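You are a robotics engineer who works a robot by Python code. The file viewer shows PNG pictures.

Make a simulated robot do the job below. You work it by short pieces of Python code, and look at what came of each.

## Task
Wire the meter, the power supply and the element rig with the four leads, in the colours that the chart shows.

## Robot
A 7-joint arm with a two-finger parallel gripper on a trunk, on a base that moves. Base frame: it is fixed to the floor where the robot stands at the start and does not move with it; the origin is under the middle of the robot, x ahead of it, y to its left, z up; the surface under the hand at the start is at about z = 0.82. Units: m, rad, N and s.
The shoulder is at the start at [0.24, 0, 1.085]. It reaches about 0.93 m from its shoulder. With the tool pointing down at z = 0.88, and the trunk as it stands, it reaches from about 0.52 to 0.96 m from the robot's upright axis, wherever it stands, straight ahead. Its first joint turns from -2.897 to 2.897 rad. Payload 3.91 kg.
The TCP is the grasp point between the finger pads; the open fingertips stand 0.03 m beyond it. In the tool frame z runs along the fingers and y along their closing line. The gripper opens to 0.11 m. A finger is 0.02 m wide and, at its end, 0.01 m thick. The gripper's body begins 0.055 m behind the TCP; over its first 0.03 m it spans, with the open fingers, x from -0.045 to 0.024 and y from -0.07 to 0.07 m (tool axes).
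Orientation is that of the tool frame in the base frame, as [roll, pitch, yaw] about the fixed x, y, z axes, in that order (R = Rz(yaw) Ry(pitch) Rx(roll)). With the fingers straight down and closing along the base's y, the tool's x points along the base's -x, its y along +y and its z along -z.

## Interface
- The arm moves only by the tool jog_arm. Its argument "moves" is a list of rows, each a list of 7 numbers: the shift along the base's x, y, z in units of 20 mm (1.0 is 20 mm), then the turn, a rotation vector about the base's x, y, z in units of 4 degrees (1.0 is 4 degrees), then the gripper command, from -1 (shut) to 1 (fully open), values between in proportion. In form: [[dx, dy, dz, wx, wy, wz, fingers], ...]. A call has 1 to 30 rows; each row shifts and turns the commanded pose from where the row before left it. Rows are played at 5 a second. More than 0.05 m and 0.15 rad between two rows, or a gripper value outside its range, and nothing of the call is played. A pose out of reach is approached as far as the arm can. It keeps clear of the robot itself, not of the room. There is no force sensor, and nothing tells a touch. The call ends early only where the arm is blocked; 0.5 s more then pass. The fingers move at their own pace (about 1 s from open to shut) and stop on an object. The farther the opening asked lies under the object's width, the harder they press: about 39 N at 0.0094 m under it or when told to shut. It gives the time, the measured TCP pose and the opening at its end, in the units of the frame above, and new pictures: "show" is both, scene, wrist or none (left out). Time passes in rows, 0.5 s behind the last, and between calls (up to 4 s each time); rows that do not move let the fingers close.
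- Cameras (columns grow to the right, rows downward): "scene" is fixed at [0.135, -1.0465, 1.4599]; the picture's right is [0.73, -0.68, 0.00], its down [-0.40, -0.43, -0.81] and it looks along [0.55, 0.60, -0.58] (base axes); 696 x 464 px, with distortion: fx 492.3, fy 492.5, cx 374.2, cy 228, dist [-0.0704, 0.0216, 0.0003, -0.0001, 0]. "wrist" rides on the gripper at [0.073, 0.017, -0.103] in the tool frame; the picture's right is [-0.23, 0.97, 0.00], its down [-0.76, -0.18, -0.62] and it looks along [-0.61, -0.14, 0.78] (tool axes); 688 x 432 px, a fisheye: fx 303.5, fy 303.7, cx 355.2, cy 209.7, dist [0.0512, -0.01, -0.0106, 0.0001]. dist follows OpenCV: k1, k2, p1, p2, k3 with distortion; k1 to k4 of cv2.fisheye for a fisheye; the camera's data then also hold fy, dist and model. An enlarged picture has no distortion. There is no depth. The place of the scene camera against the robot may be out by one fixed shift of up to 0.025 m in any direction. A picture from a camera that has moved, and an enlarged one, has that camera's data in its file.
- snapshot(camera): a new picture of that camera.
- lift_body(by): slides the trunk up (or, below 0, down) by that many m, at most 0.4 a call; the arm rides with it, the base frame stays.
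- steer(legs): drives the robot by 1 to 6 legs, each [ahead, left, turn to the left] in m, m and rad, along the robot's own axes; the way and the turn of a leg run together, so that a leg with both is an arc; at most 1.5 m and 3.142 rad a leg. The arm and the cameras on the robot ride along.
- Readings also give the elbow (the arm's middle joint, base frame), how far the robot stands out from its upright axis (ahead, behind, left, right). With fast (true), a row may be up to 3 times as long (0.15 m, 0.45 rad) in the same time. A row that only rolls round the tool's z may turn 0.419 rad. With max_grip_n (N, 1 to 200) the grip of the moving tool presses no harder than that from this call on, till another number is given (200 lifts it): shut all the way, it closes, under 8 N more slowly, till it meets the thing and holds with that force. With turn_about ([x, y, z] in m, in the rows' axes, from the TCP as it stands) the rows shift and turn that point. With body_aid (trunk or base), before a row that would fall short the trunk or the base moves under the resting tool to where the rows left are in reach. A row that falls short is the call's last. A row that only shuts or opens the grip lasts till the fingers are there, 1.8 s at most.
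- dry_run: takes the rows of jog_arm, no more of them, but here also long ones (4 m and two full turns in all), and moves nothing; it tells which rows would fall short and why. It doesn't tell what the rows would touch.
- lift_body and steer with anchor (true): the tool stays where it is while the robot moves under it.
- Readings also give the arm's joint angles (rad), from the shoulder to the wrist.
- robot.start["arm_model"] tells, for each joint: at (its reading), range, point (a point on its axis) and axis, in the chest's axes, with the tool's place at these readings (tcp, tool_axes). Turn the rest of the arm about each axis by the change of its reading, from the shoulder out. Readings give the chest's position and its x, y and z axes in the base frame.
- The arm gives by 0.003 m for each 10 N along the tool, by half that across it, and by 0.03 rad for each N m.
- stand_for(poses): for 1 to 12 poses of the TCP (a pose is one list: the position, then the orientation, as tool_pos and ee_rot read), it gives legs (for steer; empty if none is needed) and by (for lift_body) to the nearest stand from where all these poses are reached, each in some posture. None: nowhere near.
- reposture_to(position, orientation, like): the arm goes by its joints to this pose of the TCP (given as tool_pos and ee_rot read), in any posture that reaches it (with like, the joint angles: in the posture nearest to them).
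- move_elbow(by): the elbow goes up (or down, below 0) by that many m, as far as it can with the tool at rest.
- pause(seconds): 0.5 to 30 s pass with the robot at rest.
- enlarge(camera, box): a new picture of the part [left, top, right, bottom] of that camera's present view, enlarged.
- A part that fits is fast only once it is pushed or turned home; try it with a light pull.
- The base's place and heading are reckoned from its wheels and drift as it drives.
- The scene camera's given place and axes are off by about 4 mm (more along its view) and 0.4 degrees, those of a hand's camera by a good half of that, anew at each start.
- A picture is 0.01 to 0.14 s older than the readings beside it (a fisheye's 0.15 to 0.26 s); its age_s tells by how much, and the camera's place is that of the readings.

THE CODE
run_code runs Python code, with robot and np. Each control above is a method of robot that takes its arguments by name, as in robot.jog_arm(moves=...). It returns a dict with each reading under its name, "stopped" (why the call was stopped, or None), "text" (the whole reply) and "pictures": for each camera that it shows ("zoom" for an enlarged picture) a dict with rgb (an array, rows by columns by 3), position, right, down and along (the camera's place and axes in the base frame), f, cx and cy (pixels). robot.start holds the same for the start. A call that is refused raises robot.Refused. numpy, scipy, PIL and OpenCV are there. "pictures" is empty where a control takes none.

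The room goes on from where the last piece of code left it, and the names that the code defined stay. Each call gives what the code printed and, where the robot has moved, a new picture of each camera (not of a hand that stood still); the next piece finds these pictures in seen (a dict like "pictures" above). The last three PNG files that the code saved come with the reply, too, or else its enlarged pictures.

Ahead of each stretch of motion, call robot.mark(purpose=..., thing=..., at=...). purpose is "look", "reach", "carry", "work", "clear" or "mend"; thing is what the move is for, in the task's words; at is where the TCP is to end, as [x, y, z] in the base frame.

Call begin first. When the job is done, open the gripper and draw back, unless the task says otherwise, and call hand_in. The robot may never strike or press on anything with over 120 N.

Request:
begin()

```text
The code runs in /workdir/runs/start0.
time: 0.0
tool_pos: [0.5562, 0.0037, 1.1733]
ee_rot: [3.141, 0.0, -3.141]
grip_width: 0.1098
joint angles: [-1.187, 1.953, 0.908, 2.061, 0.885, 1.904, 2.016]
elbow: [0.3882, 0.2953, 1.2413]
trunk travel left (down, up): [-0.6, 0.082]
robot x, y, heading: [-0.0028, -0.0008, 0.006]
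stands out: [0.604, 0.34, 0.358, 0.34]
chest position: [0.1403, 0.0003, 1.0846]
chest axes: [[1.0, 0.0, 0.0], [0.0, 1.0, 0.0], [0.0, 0.0, 1.0]]
at 0 s; pictures: scene, wrist
```

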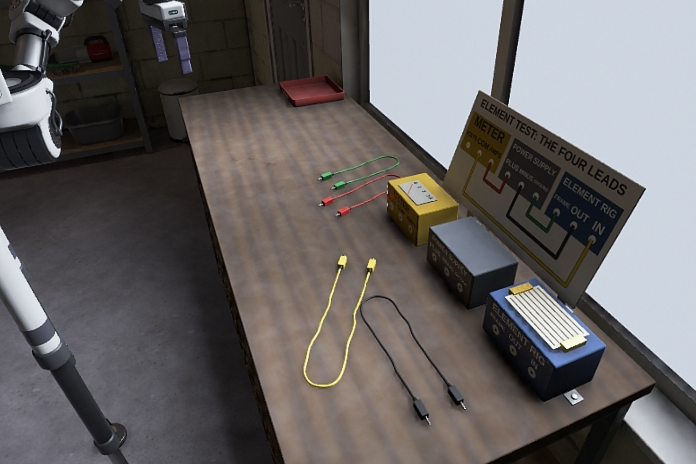

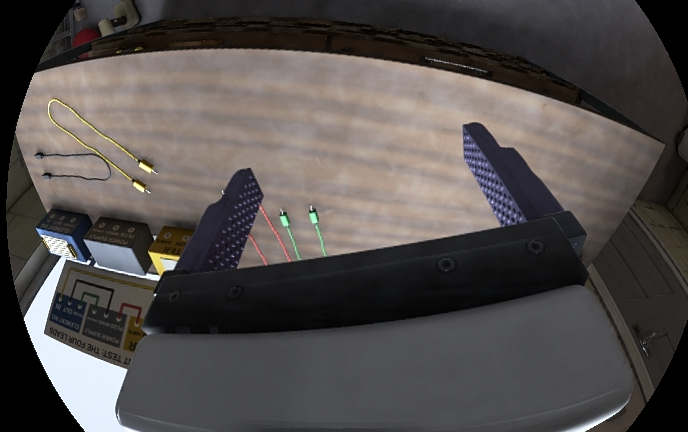

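```python
from PIL import Image
import json
print(robot.start.keys())
print(robot.start['arm_model'])
for k,v in robot.start['pictures'].items():
    print(k,{a:b for a,b in v.items() if a!='rgb'})
r=robot.enlarge(camera='scene',box=[440,80,660,310]); Image.fromarray(r['pictures']['zoom']['rgb']).save('a.png')
print({a:b for a,b in r['pictures']['zoom'].items() if a!='rgb'}, r['pictures']['zoom']['rgb'].shape)
r=robot.enlarge(camera='scene',box=[370,160,530,320]); Image.fromarray(r['pictures']['zoom']['rgb']).save('b.png')
r=robot.enlarge(camera='scene',box=[470,270,620,420]); Image.fromarray(r['pictures']['zoom']['rgb']).save('c.png')
```

```text
dict_keys(['stopped', 'text', 'time', 'tool_pos', 'ee_rot', 'grip_width', 'joint angles', 'elbow', 'trunk travel left (down, up)', 'robot x, y, heading', 'stands out', 'chest position', 'chest axes', 'pictures', 'arm_model'])
{'at': [-1.18735, 1.95372, 0.90844, 2.06054, 0.88575, 1.90415, 2.01551], 'range': [[-2.86234, 2.86234], [-1.15192, 2.16421], [-2.56563, 2.56563], [0.03491, 2.56563], [-2.86234, 2.86234], [-2.00713, 2.00713], [-3.00197, 3.00197]], 'point': [[0.1, 0.0, 0.1], [0.1, 0.0, 0.0], [0.1375, 0.0929, 0.0403], [0.2477, 0.2918, 0.1546], [0.316, 0.2118, 0.2135], [0.4155, 0.003, 0.2937], [0.4155, 0.003, 0.2237]], 'axis': [[0.0, 0.0, -1.0], [0.9274, -0.3741, 0.0], [0.347, 0.8602, 0.3736], [0.6805, 0.0431, -0.7314], [0.4062, -0.853, 0.3277], [0.9028, 0.4301, 0.0003], [0.0005, -0.0003, -1.0]], 'slides': [False, False, False, False, False, False, False], 'tcp': [0.4156, 0.003, 0.0887], 'tool_axes': [[-1.0, 0.0001, -0.0005], [0.0001, 1.0, -0.0003], [0.0005, -0.0003, -1.0]]}
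scene {'position': array([ 0.135 , -1.0465,  1.4599]), 'right': array([ 0.7336, -0.6796,  0.    ]), 'down': array([-0.3973, -0.4289, -0.8113]), 'along': array([ 0.5513,  0.5952, -0.5846]), 'f': 492.3, 'cx': 374.2, 'cy': 228.0, 'fy': 492.5, 'dist': array([-0.0704,  0.0216,  0.0003, -0.0001,  0.    ]), 'model': 'radial', 'age_s': 0.062}
wrist {'position': array([0.4813, 0.0198, 1.2768]), 'right': array([2.271e-01, 9.738e-01, 5.000e-04]), 'down': array([ 0.7617, -0.178 ,  0.623 ]), 'along': array([ 0.6067, -0.1411, -0.7822]), 'f': 303.5, 'cx': 355.2, 'cy': 209.7, 'fy': 303.7, 'dist': array([ 0.0512, -0.01  , -0.0106,  0.0001]), 'model': 'fisheye', 'age_s': 0.232}
{'position': array([ 0.135 , -1.0465,  1.4599]), 'right': array([ 0.7336, -0.6796,  0.    ]), 'down': array([-0.3973, -0.4289, -0.8113]), 'along': array([ 0.5513,  0.5952, -0.5846]), 'f': 958.6, 'cx': -2.5, 'cy': 296.3, 'age_s': 0.062} (460, 696, 3)
at 0 s; pictures: a.png, b.png, c.png
```

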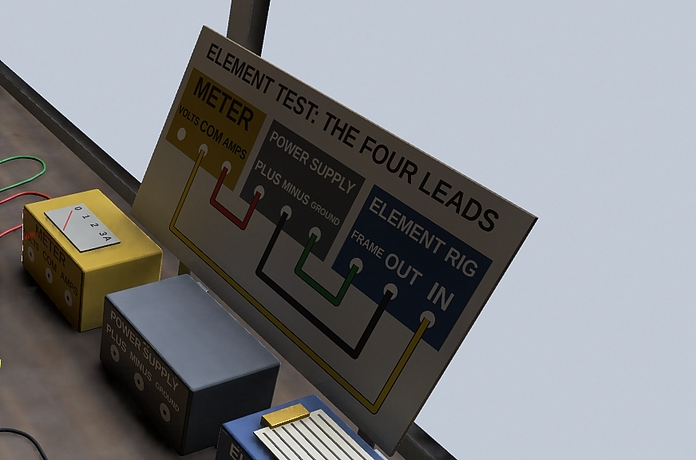

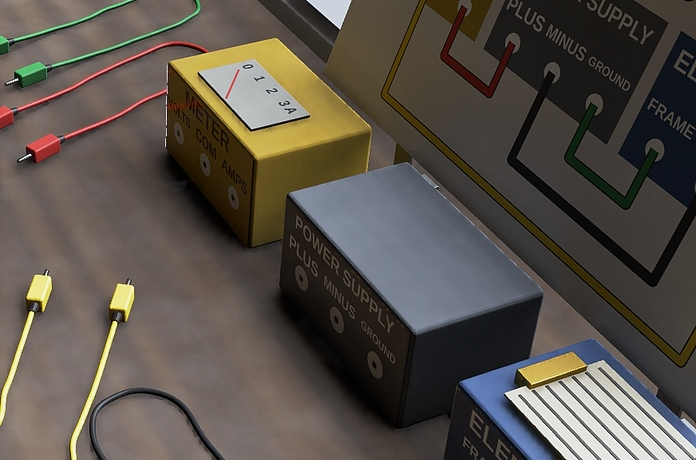

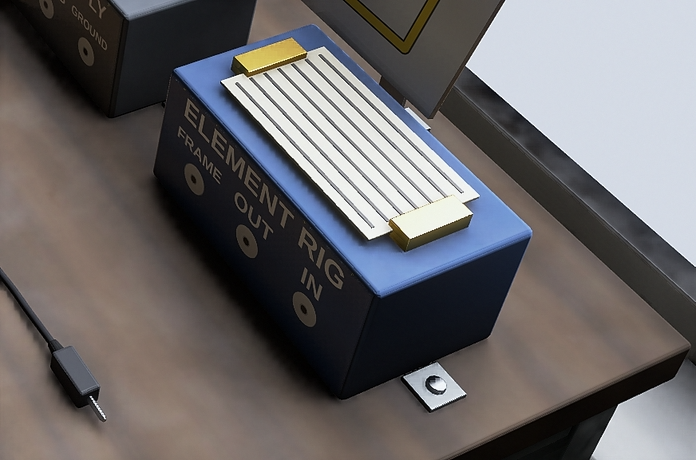

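```python
Z={}
def zoom(cam,box,name):
    r=robot.enlarge(camera=cam,box=box); p=r['pictures']['zoom']; Z[name]=p
    Image.fromarray(p['rgb']).save(name+'.png'); return p
zoom('scene',[305,150,415,225],'z1')
zoom('scene',[300,240,410,315],'z2')
zoom('scene',[385,365,495,440],'z3')
for k in Z: print(k,{a:b for a,b in Z[k].items() if a in('f','cx','cy','along')})
```

```text
z1 {'along': array([ 0.5513,  0.5952, -0.5846]), 'f': 3008.8, 'cx': 435.1, 'cy': 477.8}
z2 {'along': array([ 0.5513,  0.5952, -0.5846]), 'f': 3005.3, 'cx': 465.9, 'cy': -73.2}
z3 {'along': array([ 0.5513,  0.5952, -0.5846]), 'f': 2911.2, 'cx': -47.4, 'cy': -814.1}
at 0 s; pictures: z1.png, z2.png, z3.png
```

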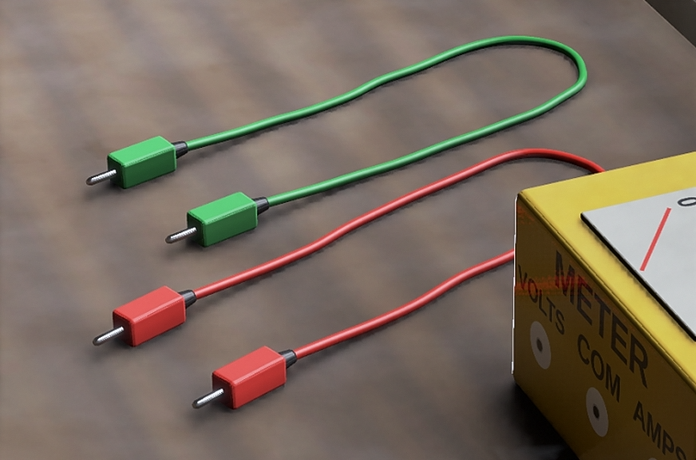

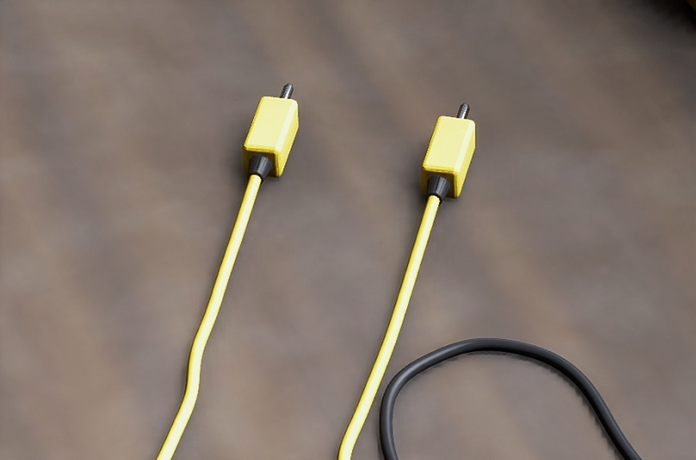

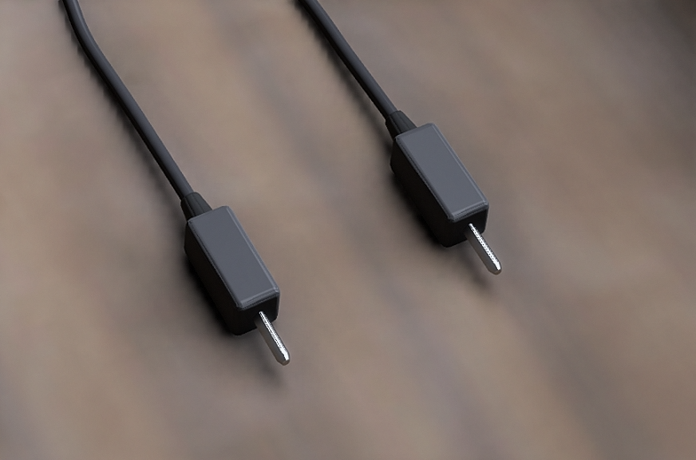

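```python
zoom('scene',[360,175,470,250],'z4')
zoom('scene',[405,235,515,310],'z5')
zoom('scene',[460,300,600,400],'z6')
for k in Z: print(k,{a:b for a,b in Z[k].items() if a in('f','cx','cy','along')})
```

```text
z1 {'along': array([ 0.5513,  0.5952, -0.5846]), 'f': 3008.8, 'cx': 435.1, 'cy': 477.8}
z2 {'along': array([ 0.5513,  0.5952, -0.5846]), 'f': 3005.3, 'cx': 465.9, 'cy': -73.2}
z3 {'along': array([ 0.5513,  0.5952, -0.5846]), 'f': 2911.2, 'cx': -47.4, 'cy': -814.1}
z4 {'along': array([ 0.5513,  0.5952, -0.5846]), 'f': 3008.8, 'cx': 97.7, 'cy': 324.8}
z5 {'along': array([ 0.5513,  0.5952, -0.5846]), 'f': 2994.6, 'cx': -177.3, 'cy': -42.8}
z6 {'along': array([ 0.5513,  0.5952, -0.5846]), 'f': 2188.5, 'cx': -356.6, 'cy': -321.3}
at 0 s; pictures: z4.png, z5.png, z6.png
```

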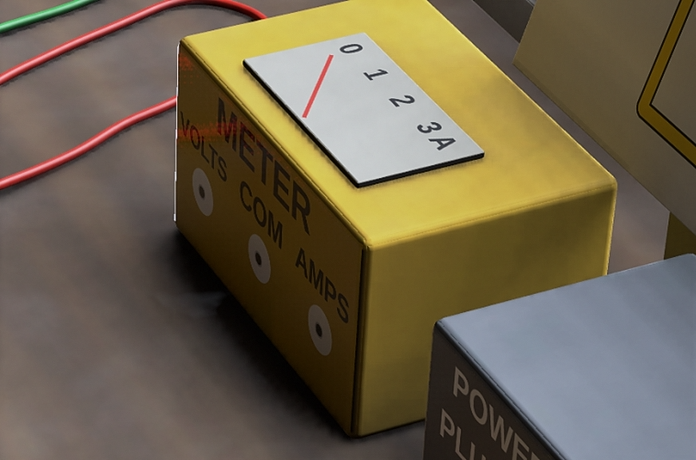

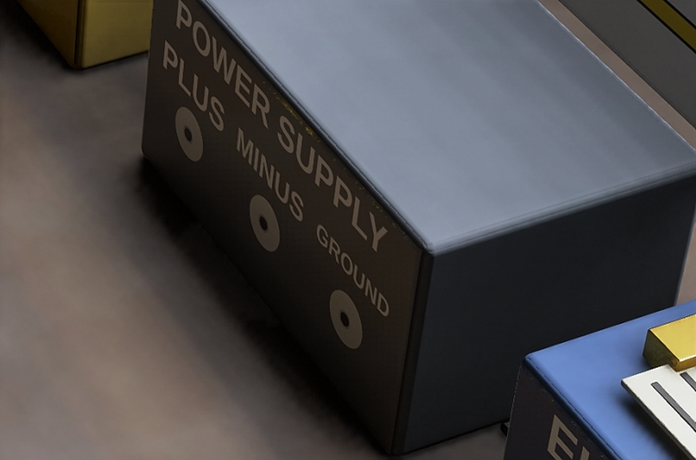

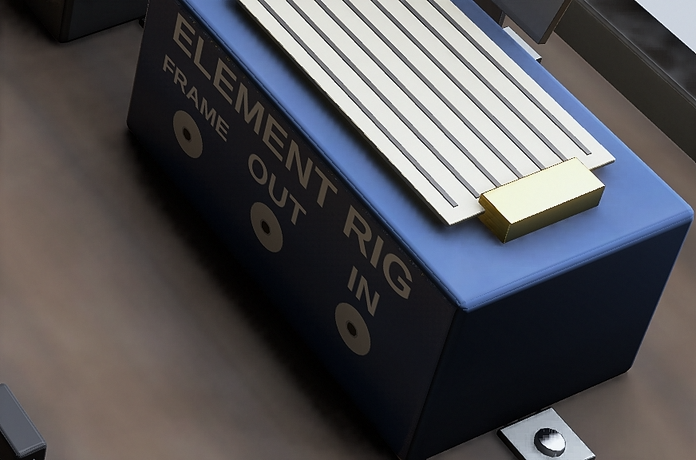

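```python
zoom('wrist',[20,190,200,300],'w1')
zoom('wrist',[20,120,180,220],'w2')
zoom('wrist',[210,170,350,270],'w3')
for k in ['w1','w2','w3']: print(k,{a:b for a,b in Z[k].items() if a!='rgb'})
```

```text
w1 {'position': array([0.4813, 0.0198, 1.2768]), 'right': array([2.271e-01, 9.738e-01, 5.000e-04]), 'down': array([ 0.7617, -0.178 ,  0.623 ]), 'along': array([ 0.6067, -0.1411, -0.7822]), 'f': 490.3, 'cx': 959.3, 'cy': 241.2, 'age_s': 0.232}
w2 {'position': array([0.4813, 0.0198, 1.2768]), 'right': array([2.271e-01, 9.738e-01, 5.000e-04]), 'down': array([ 0.7617, -0.178 ,  0.623 ]), 'along': array([ 0.6067, -0.1411, -0.7822]), 'f': 522.9, 'cx': 1022.2, 'cy': 465.8, 'age_s': 0.232}
w3 {'position': array([0.4813, 0.0198, 1.2768]), 'right': array([2.271e-01, 9.738e-01, 5.000e-04]), 'down': array([ 0.7617, -0.178 ,  0.623 ]), 'along': array([ 0.6067, -0.1411, -0.7822]), 'f': 1371.3, 'cx': 711.1, 'cy': 292.7, 'age_s': 0.232}
at 0 s; pictures: w1.png, w2.png, w3.png
```

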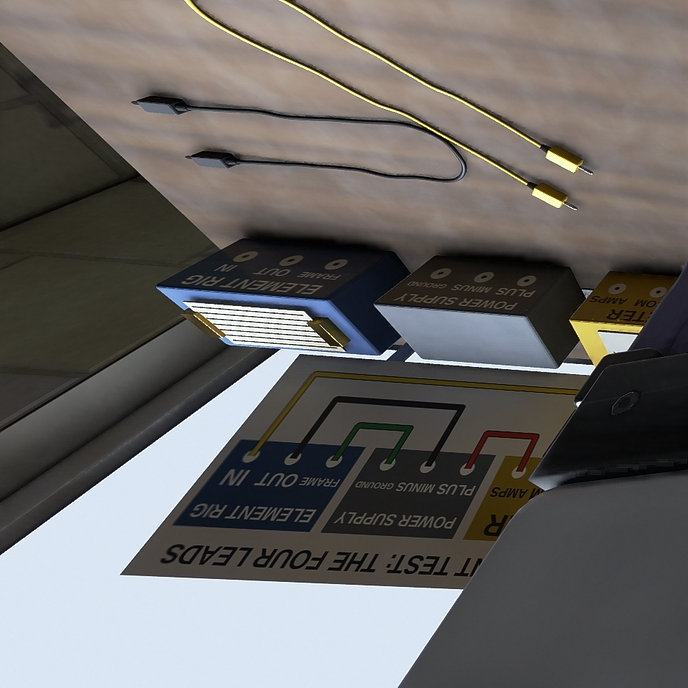

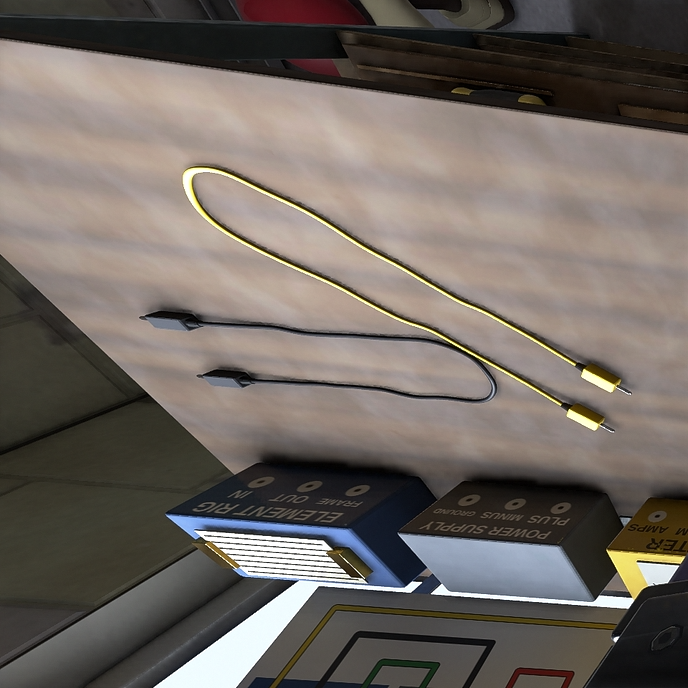

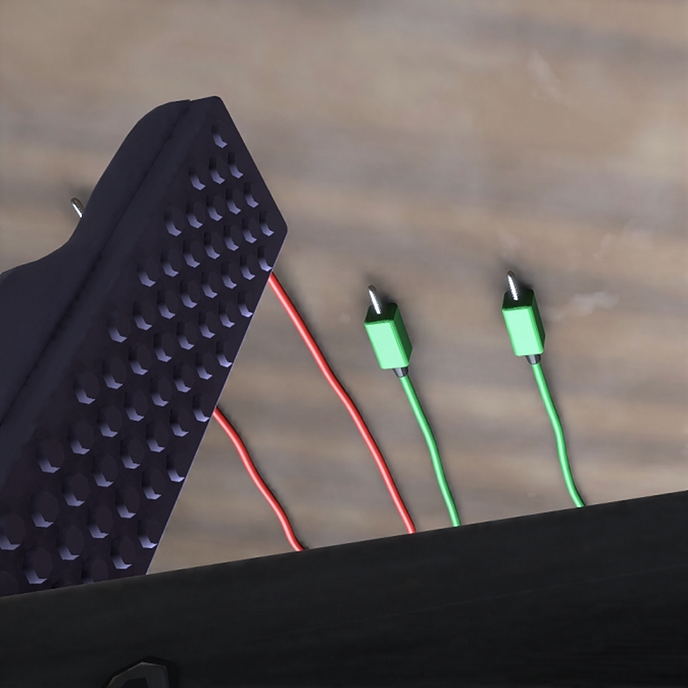

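```python
def ray(p,u,v):
    d=p['along']+p['right']*(u-p['cx'])/p['f']+p['down']*(v-p['cy'])/p['f']
    return np.array(p['position']),d/np.linalg.norm(d)
def proj(p,X):
    d=np.array(X)-p['position']; z=d@p['along']
    return np.array([p['cx']+p['f']*(d@p['right'])/z,p['cy']+p['f']*(d@p['down'])/z])
def tri(*rs):
    A=np.zeros((3,3));b=np.zeros(3)
    for o,d in rs:
        M=np.eye(3)-np.outer(d,d);A+=M;b+=M@o
    X=np.linalg.solve(A,b)
    return X,[np.linalg.norm(np.cross(X-o,d)) for o,d in rs]
def onz(r,z):
    o,d=r; return o+d*(z-o[2])/d[2]
np.set_printoptions(precision=4,suppress=True,linewidth=150)
zoom('wrist',[35,205,100,245],'w4')
zoom('wrist',[90,205,190,255],'w5')
zoom('wrist',[115,145,175,205],'w6')
```

```text
at 0 s; pictures: w4.png, w5.png, w6.png
```

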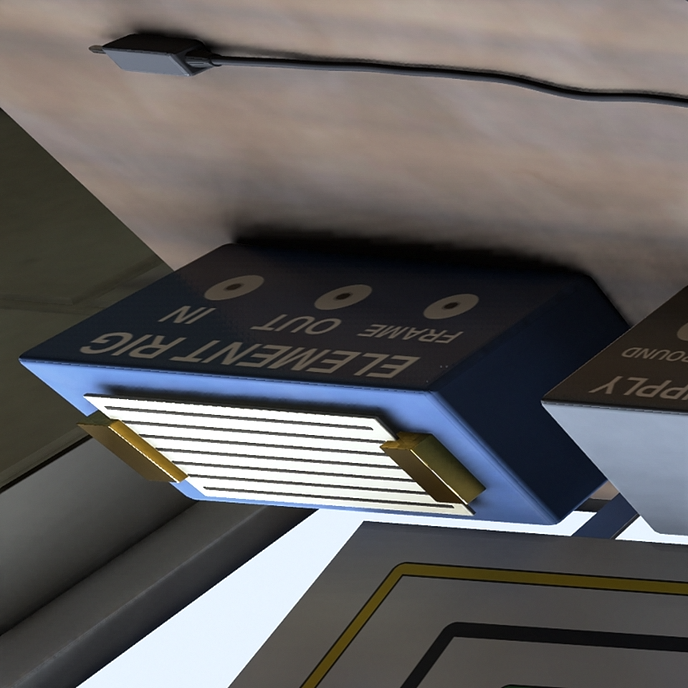

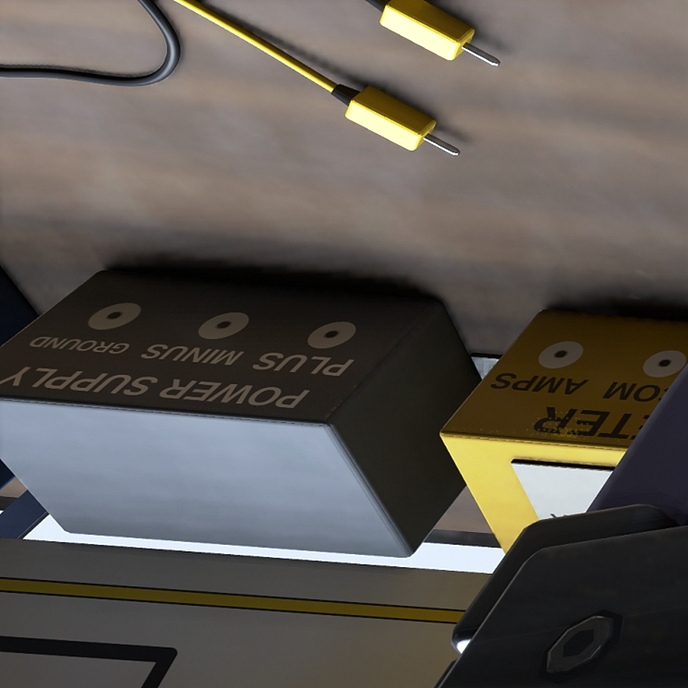

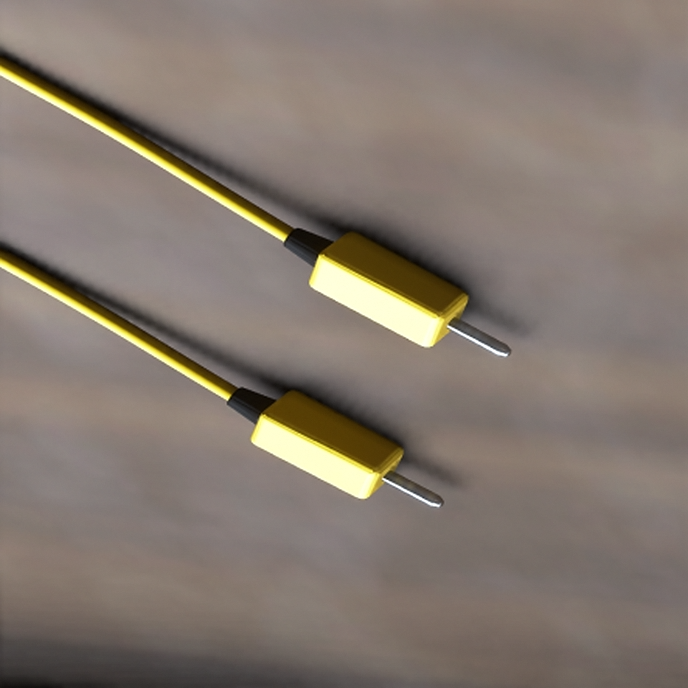

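```python
pairs={
'IN':(('z6',351.5,328.5),('w4',233,288)),
'OUT':(('z6',266,227),('w4',343,298)),
'FRAME':(('z6',187,134),('w4',451,306)),
'GROUND':(('z5',345,319),('w5',114,316)),
'MINUS':(('z5',263.5,222.5),('w5',224,325)),
'PLUS':(('z5',188,134),('w5',332,334.5)),
'AMPS':(('z4',319,330),('w5',561,355)),
'COM':(('z4',258.5,258.5),('w5',666,363.5)),
'y1tip':(('z2',290,84),('w6',510,352)),
'y2tip':(('z2',465,104),('w6',443,503)),
'y1boot':(('z2',256,176),('w6',288,239)),
'y2boot':(('z2',435,197),('w6',230,398)),
'g1tip':(('z1',87,182),('w3',510,272)),
'g2tip':(('z1',166,241),('w3',371,287)),
'g1boot':(('z1',187,146),('w3',535,362)),
'g2boot':(('z1',268,202),('w3',403,376)),
'r2tip':(('z1',193,406),('w3',73,200)),
'b2tip':(('z3',498,273),('w4',90,49)),
'b2boot':(('z3',394,114),('w4',213,61)),
'rigTL':(('z6',466,311),('w4',20,359)),
'psTR':(('z5',429,252),('w5',-30,400)),
'meterTR':(('z4',366,247),('w5',441,433)),
'meterBR':(('z4',355,436),('w5',543,310)),
'psBR':(('z5',397,454),('w5',104,271)),
'rigBR':(('z6',404,460),('w4',232,243)),
}
for k,(a,b) in pairs.items():
    ra=ray(Z[a[0]],*a[1:]); rb=ray(Z[b[0]],*b[1:])
    X,e=tri(ra,rb)
    n=np.cross(ra[1],rb[1]);n/=np.linalg.norm(n)
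    print(k,X,round((ra[0]-rb[0])@n,4),n)
```

```text
IN [ 0.6449 -0.8609  0.8428] 0.0135 [-0.7887  0.1407 -0.5985]
OUT [ 0.6614 -0.8153  0.843 ] 0.0143 [-0.7837  0.1371 -0.6058]
FRAME [ 0.6772 -0.7695  0.8431] 0.0143 [-0.7788  0.1343 -0.6127]
GROUND [ 0.7152 -0.6611  0.8441] 0.016 [-0.7661  0.1256 -0.6303]
MINUS [ 0.7312 -0.6153  0.8444] 0.0163 [-0.7604  0.1222 -0.6378]
PLUS [ 0.7471 -0.5697  0.8449] 0.0171 [-0.7546  0.1182 -0.6455]
AMPS [ 0.7814 -0.4715  0.8461] 0.0186 [-0.7409  0.1094 -0.6627]
COM [ 0.7973 -0.4259  0.8464] 0.0189 [-0.7343  0.1056 -0.6705]
y1tip [ 0.6454 -0.4178  0.8195] 0.0201 [-0.8523  0.1732 -0.4936]
y2tip [ 0.6816 -0.466   0.8196] 0.0193 [-0.8229  0.1552 -0.5466]
y1boot [ 0.6057 -0.4482  0.82  ] 0.0204 [-0.8726  0.1867 -0.4514]
y2boot [ 0.6411 -0.4956  0.8202] 0.0192 [-0.8448  0.1691 -0.5077]
g1tip [ 0.7878 -0.1367  0.8246] 0.0239 [-0.7864  0.1293 -0.6041]
g2tip [ 0.783  -0.1957  0.8236] 0.0236 [-0.7833  0.1278 -0.6083]
g1boot [ 0.8371 -0.1417  0.8252] 0.023 [-0.7485  0.1092 -0.6541]
g2boot [ 0.8327 -0.2006  0.8244] 0.0226 [-0.746   0.1083 -0.6571]
r2tip [ 0.7166 -0.2954  0.8216] 0.0229 [-0.8198  0.1498 -0.5527]
b2tip [ 0.5351 -0.8238  0.8169] 0.0149 [-0.8665  0.188  -0.4624]
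b2boot [ 0.5516 -0.7759  0.8181] 0.015 [-0.8629  0.1854 -0.4702]
rigTL [ 0.6362 -0.8969  0.8929] 0.0123 [-0.7648  0.1284 -0.6313]
psTR [ 0.7137 -0.6881  0.8913] 0.0189 [-0.7378  0.1074 -0.6665]
meterTR [ 0.7751 -0.4958  0.8965] 0.018 [-0.7094  0.0936 -0.6986]
meterBR [ 0.7754 -0.4964  0.8155] 0.0173 [-0.76    0.1209 -0.6386]
psBR [ 0.708  -0.6909  0.8129] 0.0149 [-0.7829  0.1361 -0.6071]
rigBR [ 0.6352 -0.8939  0.8116] 0.0121 [-0.8038  0.151  -0.5754]
at 0 s; pictures: none, as the robot has not moved
```

```python
import cv2
from scipy.spatial.transform import Rotation as Rot
from scipy.optimize import least_squares
S0=robot.start['pictures']['scene']; W0=robot.start['pictures']['wrist']
good=[k for k in pairs if k not in('psTR','rigTL','rigBR','psBR')]
def corr(p,x):
    R=Rot.from_rotvec(x[3:6]).as_matrix(); q=dict(p)
    q['position']=p['position']+x[:3]
    for a in('right','down','along'): q[a]=R@p[a]
    return q
def res(x):
    out=[]
    for k in good:
        a,b=pairs[k]
        ra=ray(corr(Z[a[0]],x[:6]),*a[1:]); rb=ray(corr(Z[b[0]],x[6:12]),*b[1:])
        X,e=tri(ra,rb); n=np.cross(ra[1],rb[1]);n/=np.linalg.norm(n)
        out.append((ra[0]-rb[0])@n/0.0004)
        if 'tip' in k or 'boot' in k: out.append((X[2]-x[12])/0.0006)
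        if k.isupper(): out.append((X[2]-x[13])/0.0004)
    out+=list(x[:3]/0.014)+list(x[3:6]/0.005)+list(x[6:9]/0.0015)+list(x[9:12]/0.003)+[(x[12]-0.828)/0.005]
    return out
s=least_squares(res,np.r_[np.zeros(12),0.828,0.85]); print(s.x,s.cost)
xs=s.x
P0={}
for k,(a,b) in pairs.items():
    P0[k]=tri(ray(corr(Z[a[0]],xs[:6]),*a[1:]),ray(corr(Z[b[0]],xs[6:12]),*b[1:]))[0]
dv=P0['COM']-P0['IN']; th=np.arctan2(dv[1],dv[0])-np.pi/2; print('yaw',np.degrees(th))
U=np.array([np.cos(th),np.sin(th),0]);V=np.array([-np.sin(th),np.cos(th),0]);UP=np.array([0,0,1.])
def uv(X): return np.array([X@U,X@V,X[2]])
def xyz(u,v,z): return u*U+v*V+z*UP
for k in P0: print(k,P0[k],uv(P0[k]))
def projfull(p,X):
    d=X-p['position']; c=np.stack([d@p['right'],d@p['down'],d@p['along']],-1)
    if p.get('model')=='fisheye':
        r=np.hypot(c[...,0],c[...,1]); t=np.arctan2(r,c[...,2]); k=p['dist']
        td=t*(1+k[0]*t**2+k[1]*t**4+k[2]*t**6+k[3]*t**8); s_=td/np.maximum(r,1e-9)
        return np.stack([p['cx']+p['f']*c[...,0]*s_,p['cy']+p['fy']*c[...,1]*s_],-1)
    x=c[...,0]/c[...,2];y=c[...,1]/c[...,2]
    if 'dist' in p:
        k1,k2,p1,p2,k3=p['dist'];r2=x*x+y*y;g=1+k1*r2+k2*r2**2+k3*r2**3
        x,y=x*g+2*p1*x*y+p2*(r2+2*x*x),y*g+p1*(r2+2*y*y)+2*p2*x*y
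    return np.stack([p['cx']+p['f']*x,p['cy']+p.get('fy',p['f'])*y],-1)
def ortho(p,z,name,u0=1.15,u1=0.45,v0=0.3,v1=-0.8,res=0.001,step=0.1):
    us=np.arange(u0,u1,-res);vs=np.arange(v0,v1,-res)
    X=us[:,None,None]*U+vs[None,:,None]*V+z*UP
    m=projfull(p,X).astype(np.float32)
    im=cv2.remap(p['rgb'],m[...,0],m[...,1],cv2.INTER_CUBIC)
    for u in np.arange(np.ceil(u1/step)*step,u0,step):
        y=int(round((u0-u)/res)); im[y:y+1,::4]=255; cv2.putText(im,'%.2f'%u,(2,y-2),0,0.4,(255,255,255))
    for v in np.arange(np.ceil(v1/step)*step,v0,step):
        x=int(round((v0-v)/res)); im[::4,x:x+1]=255; cv2.putText(im,'%.2f'%v,(x+2,12),0,0.4,(255,255,255))
    Image.fromarray(im).save(name+'.png')
ortho(corr(S0,xs[:6]),xs[12]-0.005,'o1')
ortho(corr(W0,xs[6:12]),xs[12]-0.005,'o2')
zoom('wrist',[150,0,550,120],'w7');
```

```text
[ 0.0176  0.0037  0.0065  0.0018  0.0017 -0.0106 -0.0002 -0.      0.     -0.005  -0.0003  0.003   0.827   0.8515] 17.531219171671182
yaw -19.884802935949818
IN [ 0.6526 -0.8626  0.8517] [ 0.9071 -0.5892  0.8517]
OUT [ 0.6692 -0.8177  0.8516] [ 0.9074 -0.5413  0.8516]
FRAME [ 0.6853 -0.7724  0.8514] [ 0.9071 -0.4932  0.8514]
GROUND [ 0.7239 -0.6653  0.8515] [ 0.9071 -0.3794  0.8515]
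MINUS [ 0.7403 -0.62    0.8515] [ 0.907  -0.3312  0.8515]
PLUS [ 0.7566 -0.5749  0.8515] [ 0.907  -0.2832  0.8515]
AMPS [ 0.7919 -0.4774  0.8517] [ 0.9071 -0.1796  0.8517]
COM [ 0.8083 -0.432   0.8514] [ 0.9071 -0.1313  0.8514]
y1tip [ 0.6556 -0.4218  0.8265] [ 0.76   -0.1736  0.8265]
y2tip [ 0.6916 -0.4704  0.8264] [ 0.8103 -0.2071  0.8264]
y1boot [ 0.6158 -0.4514  0.8276] [ 0.7326 -0.2151  0.8276]
y2boot [ 0.6509 -0.4993  0.8276] [ 0.7819 -0.2481  0.8276]
g1tip [ 0.8015 -0.1415  0.8273] [0.8018 0.1395 0.8273]
g2tip [ 0.796  -0.2009  0.827 ] [0.8169 0.0819 0.827 ]
g1boot [ 0.8517 -0.1466  0.827 ] [0.8508 0.1518 0.827 ]
g2boot [ 0.8465 -0.206   0.8269] [0.8661 0.0942 0.8269]
r2tip [ 0.7279 -0.3004  0.8269] [ 0.7867 -0.0349  0.8269]
b2tip [ 0.5436 -0.824   0.8262] [ 0.7915 -0.59    0.8262]
b2boot [ 0.5603 -0.7767  0.8272] [ 0.791  -0.5399  0.8272]
rigTL [ 0.6435 -0.8984  0.9018] [ 0.9108 -0.626   0.9018]
psTR [ 0.7222 -0.6926  0.8987] [ 0.9147 -0.4057  0.8987]
meterTR [ 0.7855 -0.5021  0.902 ] [ 0.9094 -0.205   0.902 ]
meterBR [ 0.7855 -0.5018  0.8215] [ 0.9093 -0.2047  0.8215]
psBR [ 0.7165 -0.6945  0.8207] [ 0.91   -0.4094  0.8207]
rigBR [ 0.6428 -0.895   0.8208] [ 0.9089 -0.623   0.8208]
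at 0 s; pictures: o1.png, o2.png, w7.png
```

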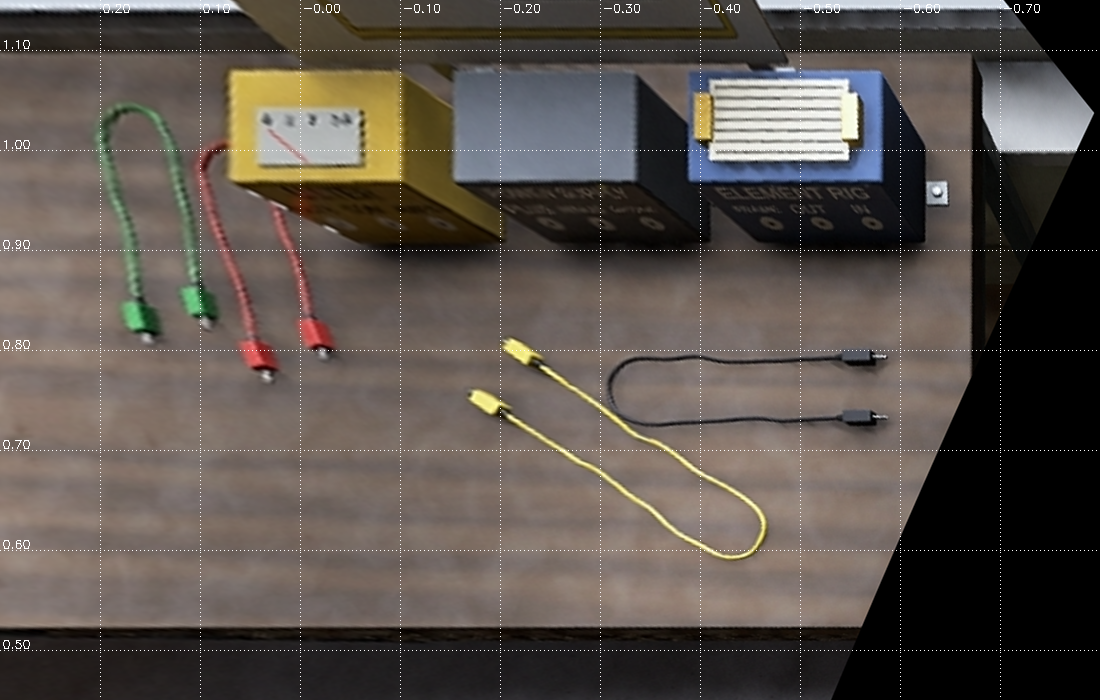

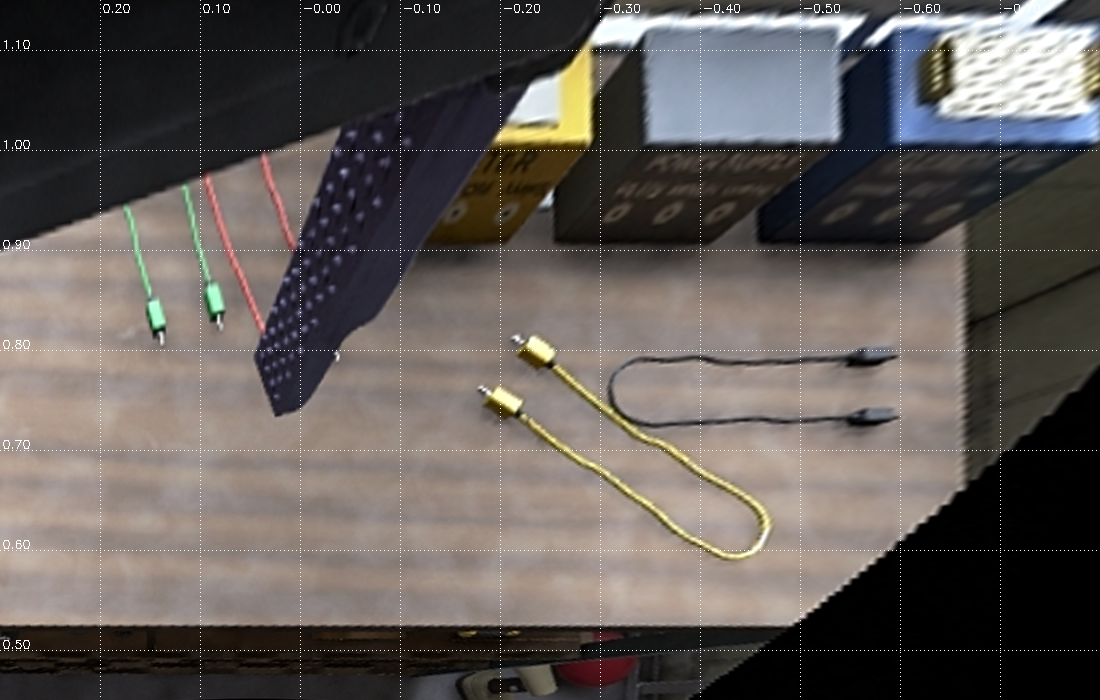

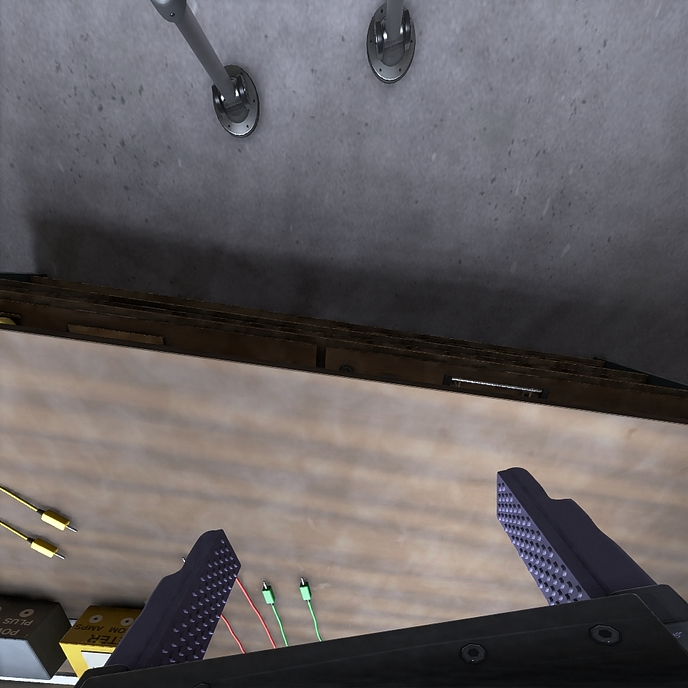

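```python
AM=robot.start['arm_model']; q0=np.array(AM['at']); QR=np.array(AM['range']); PT=np.array(AM['point']); AX=np.array(AM['axis']); AX/=np.linalg.norm(AX,axis=1)[:,None]
R0=Rot.from_matrix(np.array(AM['tool_axes']).T).as_matrix()
def fk(q,full=False):
    R=np.eye(3);t=np.zeros(3);pts=[]
    for i in range(7):
        pts.append(R@PT[i]+t)
        Ri=Rot.from_rotvec(AX[i]*(q[i]-q0[i])).as_matrix()
        t=R@(PT[i]-Ri@PT[i])+t; R=R@Ri
    if full: return R@np.array(AM['tcp'])+t,R@R0,pts
    return R@np.array(AM['tcp'])+t,R@R0
def Rdown(yaw):  # yaw: direction of tool -x in base frame
    return Rot.from_euler('z',yaw).as_matrix()@np.diag([-1.,1,-1])
def ik(p,R,seed,elz=None,side=1):
    def f(q):
        a,b,pts=fk(q,True)
        r=list((a-p)*10)+list(Rot.from_matrix(b@R.T).as_rotvec()*2)+list((q-seed)*1e-3)
        if elz is not None: r.append((pts[3][2]-elz))
        return r
    s=least_squares(f,seed); return s.x,np.linalg.norm(s.fun[:6])
qf=q0.copy(); qf[4]-=np.pi; qf[5]*=-1; qf[6]-=np.pi
print(fk(qf))
tg={'g1':(0.83,0.146,0.852,194-360),'r2':(0.815,-0.027,0.852,194-360),'b1':(0.73,-0.56,0.852,-90),'b2':(0.79,-0.56,0.852,-90),'y1':(0.745,-0.195,0.852,56),'IN':(0.89,-0.589,0.875,0),'COM':(0.89,-0.131,0.875,0),'hi':(0.83,-0.3,1.0,0)}
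for bu,bv,hd in[(0.12,-0.17,0),(0.12,-0.12,0),(0.10,-0.15,-0.0)]:
    print(bu,bv)
    for k,(u,v,z,y) in tg.items():
        p=np.array([u-bu-0.143,v-bv,z-1.0846])
        for elz in(0.0,0.1):
            sd=qf.copy(); sd[6]=np.radians(-40-y)
            q,e=ik(p,Rdown(np.radians(y)),sd,elz)
            print(k,elz,np.round(q,2),round(e,3),'margin',round(np.min(np.minimum(q-QR[:,0],QR[:,1]-q)),2))
```

```text
(array([0.4156, 0.0029, 0.0887]), array([[-1.    ,  0.0002,  0.0005],
       [ 0.0002,  1.    , -0.0004],
       [-0.0005, -0.0004, -1.    ]]))
0.12 -0.17
g1 0.0 [-1.37  1.58  1.65  1.55 -1.58 -1.49  2.72] 0.0 margin 0.28
g1 0.1 [-1.28  1.89  2.    1.55 -1.93 -1.17  2.78] 0.0 margin 0.22
r2 0.0 [-1.26  1.58  1.65  1.9  -1.55 -1.5   2.25] 0.0 margin 0.51
r2 0.1 [-1.2   1.88  1.88  1.9  -1.78 -1.19  2.28] 0.0 margin 0.28
b1 0.0 [-0.02  1.58  1.65  1.67 -1.57 -1.49 -0.08] 0.0 margin 0.51
b1 0.1 [ 0.06  1.89  1.95  1.67 -1.87 -1.18 -0.03] 0.0 margin 0.28
b2 0.0 [ 0.    1.58  1.65  1.48 -1.59 -1.49  0.09] 0.0 margin 0.51
b2 0.1 [ 0.09  1.9   2.03  1.48 -1.97 -1.17  0.16] 0.0 margin 0.27
y1 0.0 [-1.04  1.58  1.66  2.22 -1.53 -1.5  -2.16] 0.0 margin 0.35
y1 0.1 [-0.99  1.88  1.81  2.22 -1.68 -1.2  -2.15] 0.0 margin 0.29
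IN 0.0 [ 0.2   1.57  1.59  0.95 -1.58 -1.56 -1.14] 0.0 margin 0.45
IN 0.1 [ 0.36  1.92  2.4   0.95 -2.39 -1.21 -0.99] 0.0 margin 0.17
COM 0.0 [-0.92  1.57  1.58  1.7  -1.57 -1.56 -0.78] 0.0 margin 0.45
COM 0.1 [-0.87  1.88  1.87  1.7  -1.86 -1.25 -0.73] 0.0 margin 0.28
hi 0.0 [-0.6   1.54  1.23  1.81 -1.62 -1.91 -1.22] 0.0 margin 0.1
hi 0.1 [-0.67  1.84  1.47  1.81 -1.86 -1.6  -1.16] 0.0 margin 0.32
0.12 -0.12
g1 0.0 [-1.35  1.58  1.65  1.66 -1.57 -1.49  2.58] 0.0 margin 0.42
g1 0.1 [-1.27  1.89  1.95  1.66 -1.88 -1.18  2.63] 0.0 margin 0.28
r2 0.0 [-1.18  1.58  1.65  1.95 -1.55 -1.5   2.12] 0.0 margin 0.51
r2 0.1 [-1.12  1.88  1.87  1.95 -1.77 -1.19  2.15] 0.0 margin 0.28
b1 0.0 [ 0.12  1.58  1.65  1.51 -1.58 -1.49 -0.06] 0.0 margin 0.51
b1 0.1 [ 0.21  1.89  2.02  1.51 -1.95 -1.17  0.01] 0.0 margin 0.27
b2 0.0 [ 0.15  1.58  1.66  1.31 -1.6  -1.49  0.11] 0.0 margin 0.52
b2 0.1 [ 0.25  1.9   2.13  1.31 -2.07 -1.16  0.21] 0.0 margin 0.26
y1 0.0 [-0.9   1.58  1.65  2.2  -1.53 -1.5  -2.27] 0.0 margin 0.37
y1 0.1 [-0.85  1.88  1.82  2.2  -1.69 -1.2  -2.26] 0.0 margin 0.29
IN 0.0 [ 0.41  1.57  1.6   0.64 -1.6  -1.56 -1.05] 0.0 margin 0.45
IN 0.1 [ 0.73  1.89  3.14  0.65 -3.14 -1.23 -0.73] 0.006 margin -0.57
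COM 0.0 [-0.83  1.57  1.58  1.7  -1.57 -1.56 -0.87] 0.0 margin 0.45
COM 0.1 [-0.78  1.88  1.87  1.7  -1.85 -1.25 -0.83] 0.0 margin 0.28
hi 0.0 [-0.47  1.54  1.23  1.75 -1.6  -1.91 -1.28] 0.0 margin 0.1
hi 0.1 [-0.54  1.84  1.49  1.75 -1.85 -1.6  -1.23] 0.0 margin 0.32
0.1 -0.15
g1 0.0 [-1.3   1.58  1.65  1.52 -1.58 -1.49  2.68] 0.0 margin 0.32
g1 0.1 [-1.22  1.89  2.01  1.52 -1.95 -1.17  2.75] 0.0 margin 0.26
r2 0.0 [-1.18  1.58  1.65  1.85 -1.56 -1.5   2.22] 0.0 margin 0.51
r2 0.1 [-1.12  1.88  1.89  1.85 -1.8  -1.19  2.26] 0.0 margin 0.28
b1 0.0 [ 0.04  1.58  1.65  1.55 -1.58 -1.49 -0.02] 0.0 margin 0.51
b1 0.1 [ 0.12  1.89  2.    1.55 -1.93 -1.17  0.04] 0.0 margin 0.27
b2 0.0 [ 0.07  1.58  1.65  1.35 -1.6  -1.49  0.16] 0.0 margin 0.52
b2 0.1 [ 0.17  1.9   2.1   1.35 -2.05 -1.16  0.24] 0.0 margin 0.26
y1 0.0 [-0.96  1.58  1.65  2.15 -1.53 -1.5  -2.17] 0.0 margin 0.42
y1 0.1 [-0.91  1.88  1.83  2.15 -1.7  -1.2  -2.15] 0.0 margin 0.29
IN 0.0 [ 0.33  1.57  1.6   0.69 -1.59 -1.56 -1.02] 0.0 margin 0.45
IN 0.1 [ 0.67  1.91  3.14  0.7  -3.14 -1.21 -0.68] 0.004 margin -0.57
COM 0.0 [-0.85  1.57  1.58  1.62 -1.57 -1.56 -0.78] 0.0 margin 0.45
COM 0.1 [-0.79  1.88  1.9   1.62 -1.88 -1.25 -0.73] 0.0 margin 0.28
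hi 0.0 [-0.53  1.54  1.23  1.72 -1.59 -1.91 -1.19] 0.0 margin 0.1
hi 0.1 [-0.59  1.85  1.5   1.72 -1.85 -1.6  -1.14] 0.0 margin 0.32
at 0 s; pictures: none, as the robot has not moved
```

```python
bu,bv=0.12,-0.17
for (u,v,z,y) in [(0.79,-0.56,0.95,-90),(0.79,-0.56,1.0,-90),(0.76,-0.5,1.05,-90),(0.70,-0.3,1.1,-60)]:
  for elz in(0.0,0.08,0.14):
    p=np.array([u-bu-0.143,v-bv,z-1.0846]); sd=qf.copy(); sd[6]=0
    q,e=ik(p,Rdown(np.radians(y)),sd,elz)
    a=fk(q0)[0]; d=(p-a)/np.linalg.norm(p-a); dev=0;zm=9;um=0
    for t in np.linspace(0,1,41):
        X=fk(q0+(q-q0)*t)[0]; s_=np.clip((X-a)@d,0,np.linalg.norm(p-a)); dev=max(dev,np.linalg.norm(X-a-s_*d)); zm=min(zm,X[2]); um=max(um,X[0])
    print((u,v,z,y),elz,np.round(q,2),round(e,3),'dev',round(dev,3),'zmin',round(zm+1.0846,3),'umax',round(um+bu+0.143,3))
import inspect
print([m for m in dir(robot) if not m.startswith('_')])
```

```text
(0.79, -0.56, 0.95, -90) 0.0 [ 0.02  1.55  1.37  1.47 -1.53 -1.77  0.09] 0.0 dev 0.368 zmin 0.95 umax 0.96
(0.79, -0.56, 0.95, -90) 0.08 [ 0.    1.8   1.65  1.47 -1.81 -1.52  0.12] 0.0 dev 0.336 zmin 0.95 umax 0.936
(0.79, -0.56, 0.95, -90) 0.14 [ 0.04  2.    1.89  1.47 -2.05 -1.33  0.19] 0.0 dev 0.309 zmin 0.95 umax 0.916
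(0.79, -0.56, 1.0, -90) 0.0 [ 0.06  1.54  1.21  1.43 -1.48 -1.92  0.1 ] 0.0 dev 0.378 zmin 1.0 umax 0.965
(0.79, -0.56, 1.0, -90) 0.08 [ 0.01  1.79  1.51  1.43 -1.78 -1.66  0.12] 0.0 dev 0.342 zmin 1.0 umax 0.944
(0.79, -0.56, 1.0, -90) 0.14 [ 0.02  1.99  1.74  1.43 -2.01 -1.47  0.18] 0.0 dev 0.312 zmin 1.0 umax 0.929
(0.76, -0.5, 1.05, -90) 0.0 [-0.05  1.52  1.08  1.64 -1.55 -2.07  0.  ] 0.0 dev 0.366 zmin 1.05 umax 0.924
(0.76, -0.5, 1.05, -90) 0.08 [-0.15  1.77  1.32  1.64 -1.79 -1.8   0.03] 0.0 dev 0.336 zmin 1.05 umax 0.908
(0.76, -0.5, 1.05, -90) 0.14 [-0.18  1.96  1.49  1.64 -1.97 -1.62  0.09] 0.0 dev 0.312 zmin 1.05 umax 0.897
(0.7, -0.3, 1.1, -60) 0.0 [-0.52  1.51  0.88  2.09 -1.9  -2.2  -0.6 ] 0.0 dev 0.352 zmin 1.1 umax 0.846
(0.7, -0.3, 1.1, -60) 0.08 [-0.69  1.74  1.04  2.09 -2.01 -1.93 -0.48] 0.0 dev 0.334 zmin 1.1 umax 0.844
(0.7, -0.3, 1.1, -60) 0.14 [-0.79  1.93  1.13  2.09 -2.1  -1.75 -0.38] 0.0 dev 0.321 zmin 1.1 umax 0.841
['Refused', 'start']
at 0 s; pictures: none, as the robot has not moved
```

```python
x,y,h=robot.start['robot x, y, heading']
T=xyz(0.115,-0.17,0); dth=th-h
d=Rot.from_euler('z',-h-dth/2).as_matrix()@np.array([T[0]-x,T[1]-y,0]); d*= (dth/2)/np.sin(dth/2)
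print(d,dth)
robot.mark(purpose='reach',thing='black lead',at=list(xyz(0.675,-0.165,1.173)))
r=robot.steer(legs=[[float(d[0]),float(d[1]),float(dth)]]); print(r['text']); last=r
print(uv(np.r_[r['robot x, y, heading'][:2],0]))
```

```text
[ 0.0864 -0.1873  0.    ] -0.35305528234255945
time: 2.3
tool_pos: [0.5776, -0.39, 1.1749]
ee_rot: [-3.141, 0.001, 2.788]
grip_width: 0.1098
joint angles: [-1.187, 1.953, 0.908, 2.061, 0.885, 1.904, 2.016]
elbow: [0.5236, -0.0619, 1.2413]
trunk travel left (down, up): [-0.6, 0.082]
robot x, y, heading: [0.0533, -0.2047, -0.352]
stands out: [0.604, 0.34, 0.358, 0.34]
chest position: [0.1864, -0.2479, 1.0845]
chest axes: [[0.9386, -0.3451, -0.0001], [0.3451, 0.9386, 0.0002], [0.0, -0.0003, 1.0]]
[ 0.1197 -0.1744  0.    ]
at 2 s; pictures: scene, wrist
```

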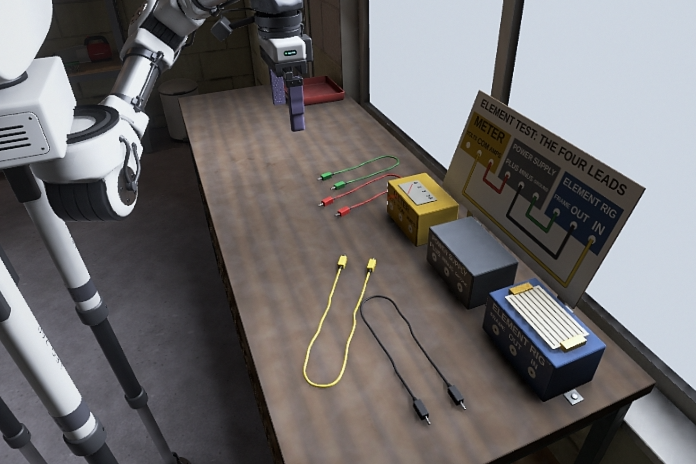

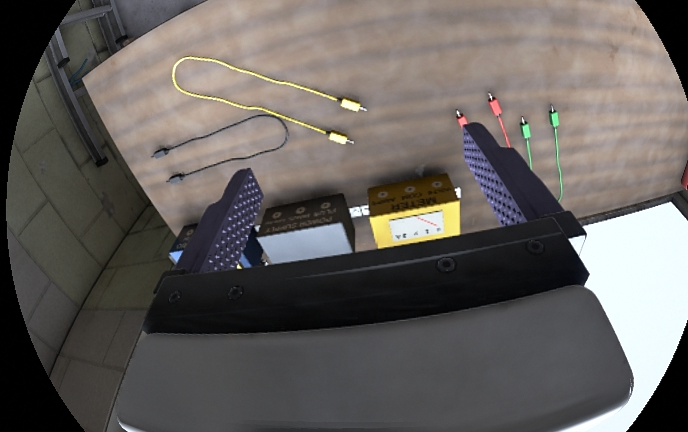

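```python
def pose(r): return np.array(r['tool_pos']),Rot.from_euler('xyz',r['ee_rot']).as_matrix()
def zoom(cam,box,name):
    r=robot.enlarge(camera=cam,box=[int(b) for b in box]); p=r['pictures']['zoom']; p['cam']=cam; p['tool']=pose(last); Z[name]=p
    Image.fromarray(p['rgb']).save(name+'.png'); return p
zoom('wrist',[260,175,360,245],'A1')
zoom('wrist',[365,160,465,230],'A2')
zoom('wrist',[450,80,570,150],'A3')
zoom('wrist',[315,85,385,155],'A4')
zoom('wrist',[140,130,210,200],'A5')
zoom('scene',[245,55,335,135],'A6')
def sheet(names,out,w=2,scale=1.0):
    ims=[Z[n]['rgb'] for n in names]; H=max(i.shape[0] for i in ims); Wd=max(i.shape[1] for i in ims)
    S=np.zeros((H*((len(ims)+w-1)//w),Wd*w,3),np.uint8)
    for i,im in enumerate(ims): S[(i//w)*H:(i//w)*H+im.shape[0],(i%w)*Wd:(i%w)*Wd+im.shape[1]]=im
    Image.fromarray(S).save(out+'.png')
sheet(['A1','A2'],'s1');sheet(['A3','A4'],'s2');sheet(['A5','A6'],'s3')
p=Z['A1'];tp,tR=p['tool'];print(tR.T@(p['position']-tp),tR.T@p['right'],tR.T@p['down'],tR.T@p['along'])
tp,tR=pose(robot.start);p=W0;print(tR.T@(p['position']-tp),tR.T@p['right'],tR.T@p['down'],tR.T@p['along'])
print(seen['scene']['position'],seen['scene']['along'])
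```

```text
[ 0.0745  0.0167 -0.102 ] [-0.2262  0.9741 -0.0025] [-0.7621 -0.1785 -0.6223] [-0.6068 -0.1389  0.7827]
[ 0.0749  0.0162 -0.1035] [-0.2277  0.9737  0.0001] [-0.7616 -0.1781 -0.6231] [-0.6066 -0.1419  0.7821]
[ 0.135  -1.0466  1.4599] [ 0.5513  0.5952 -0.5846]
at 2 s; pictures: s1.png, s2.png, s3.png
```

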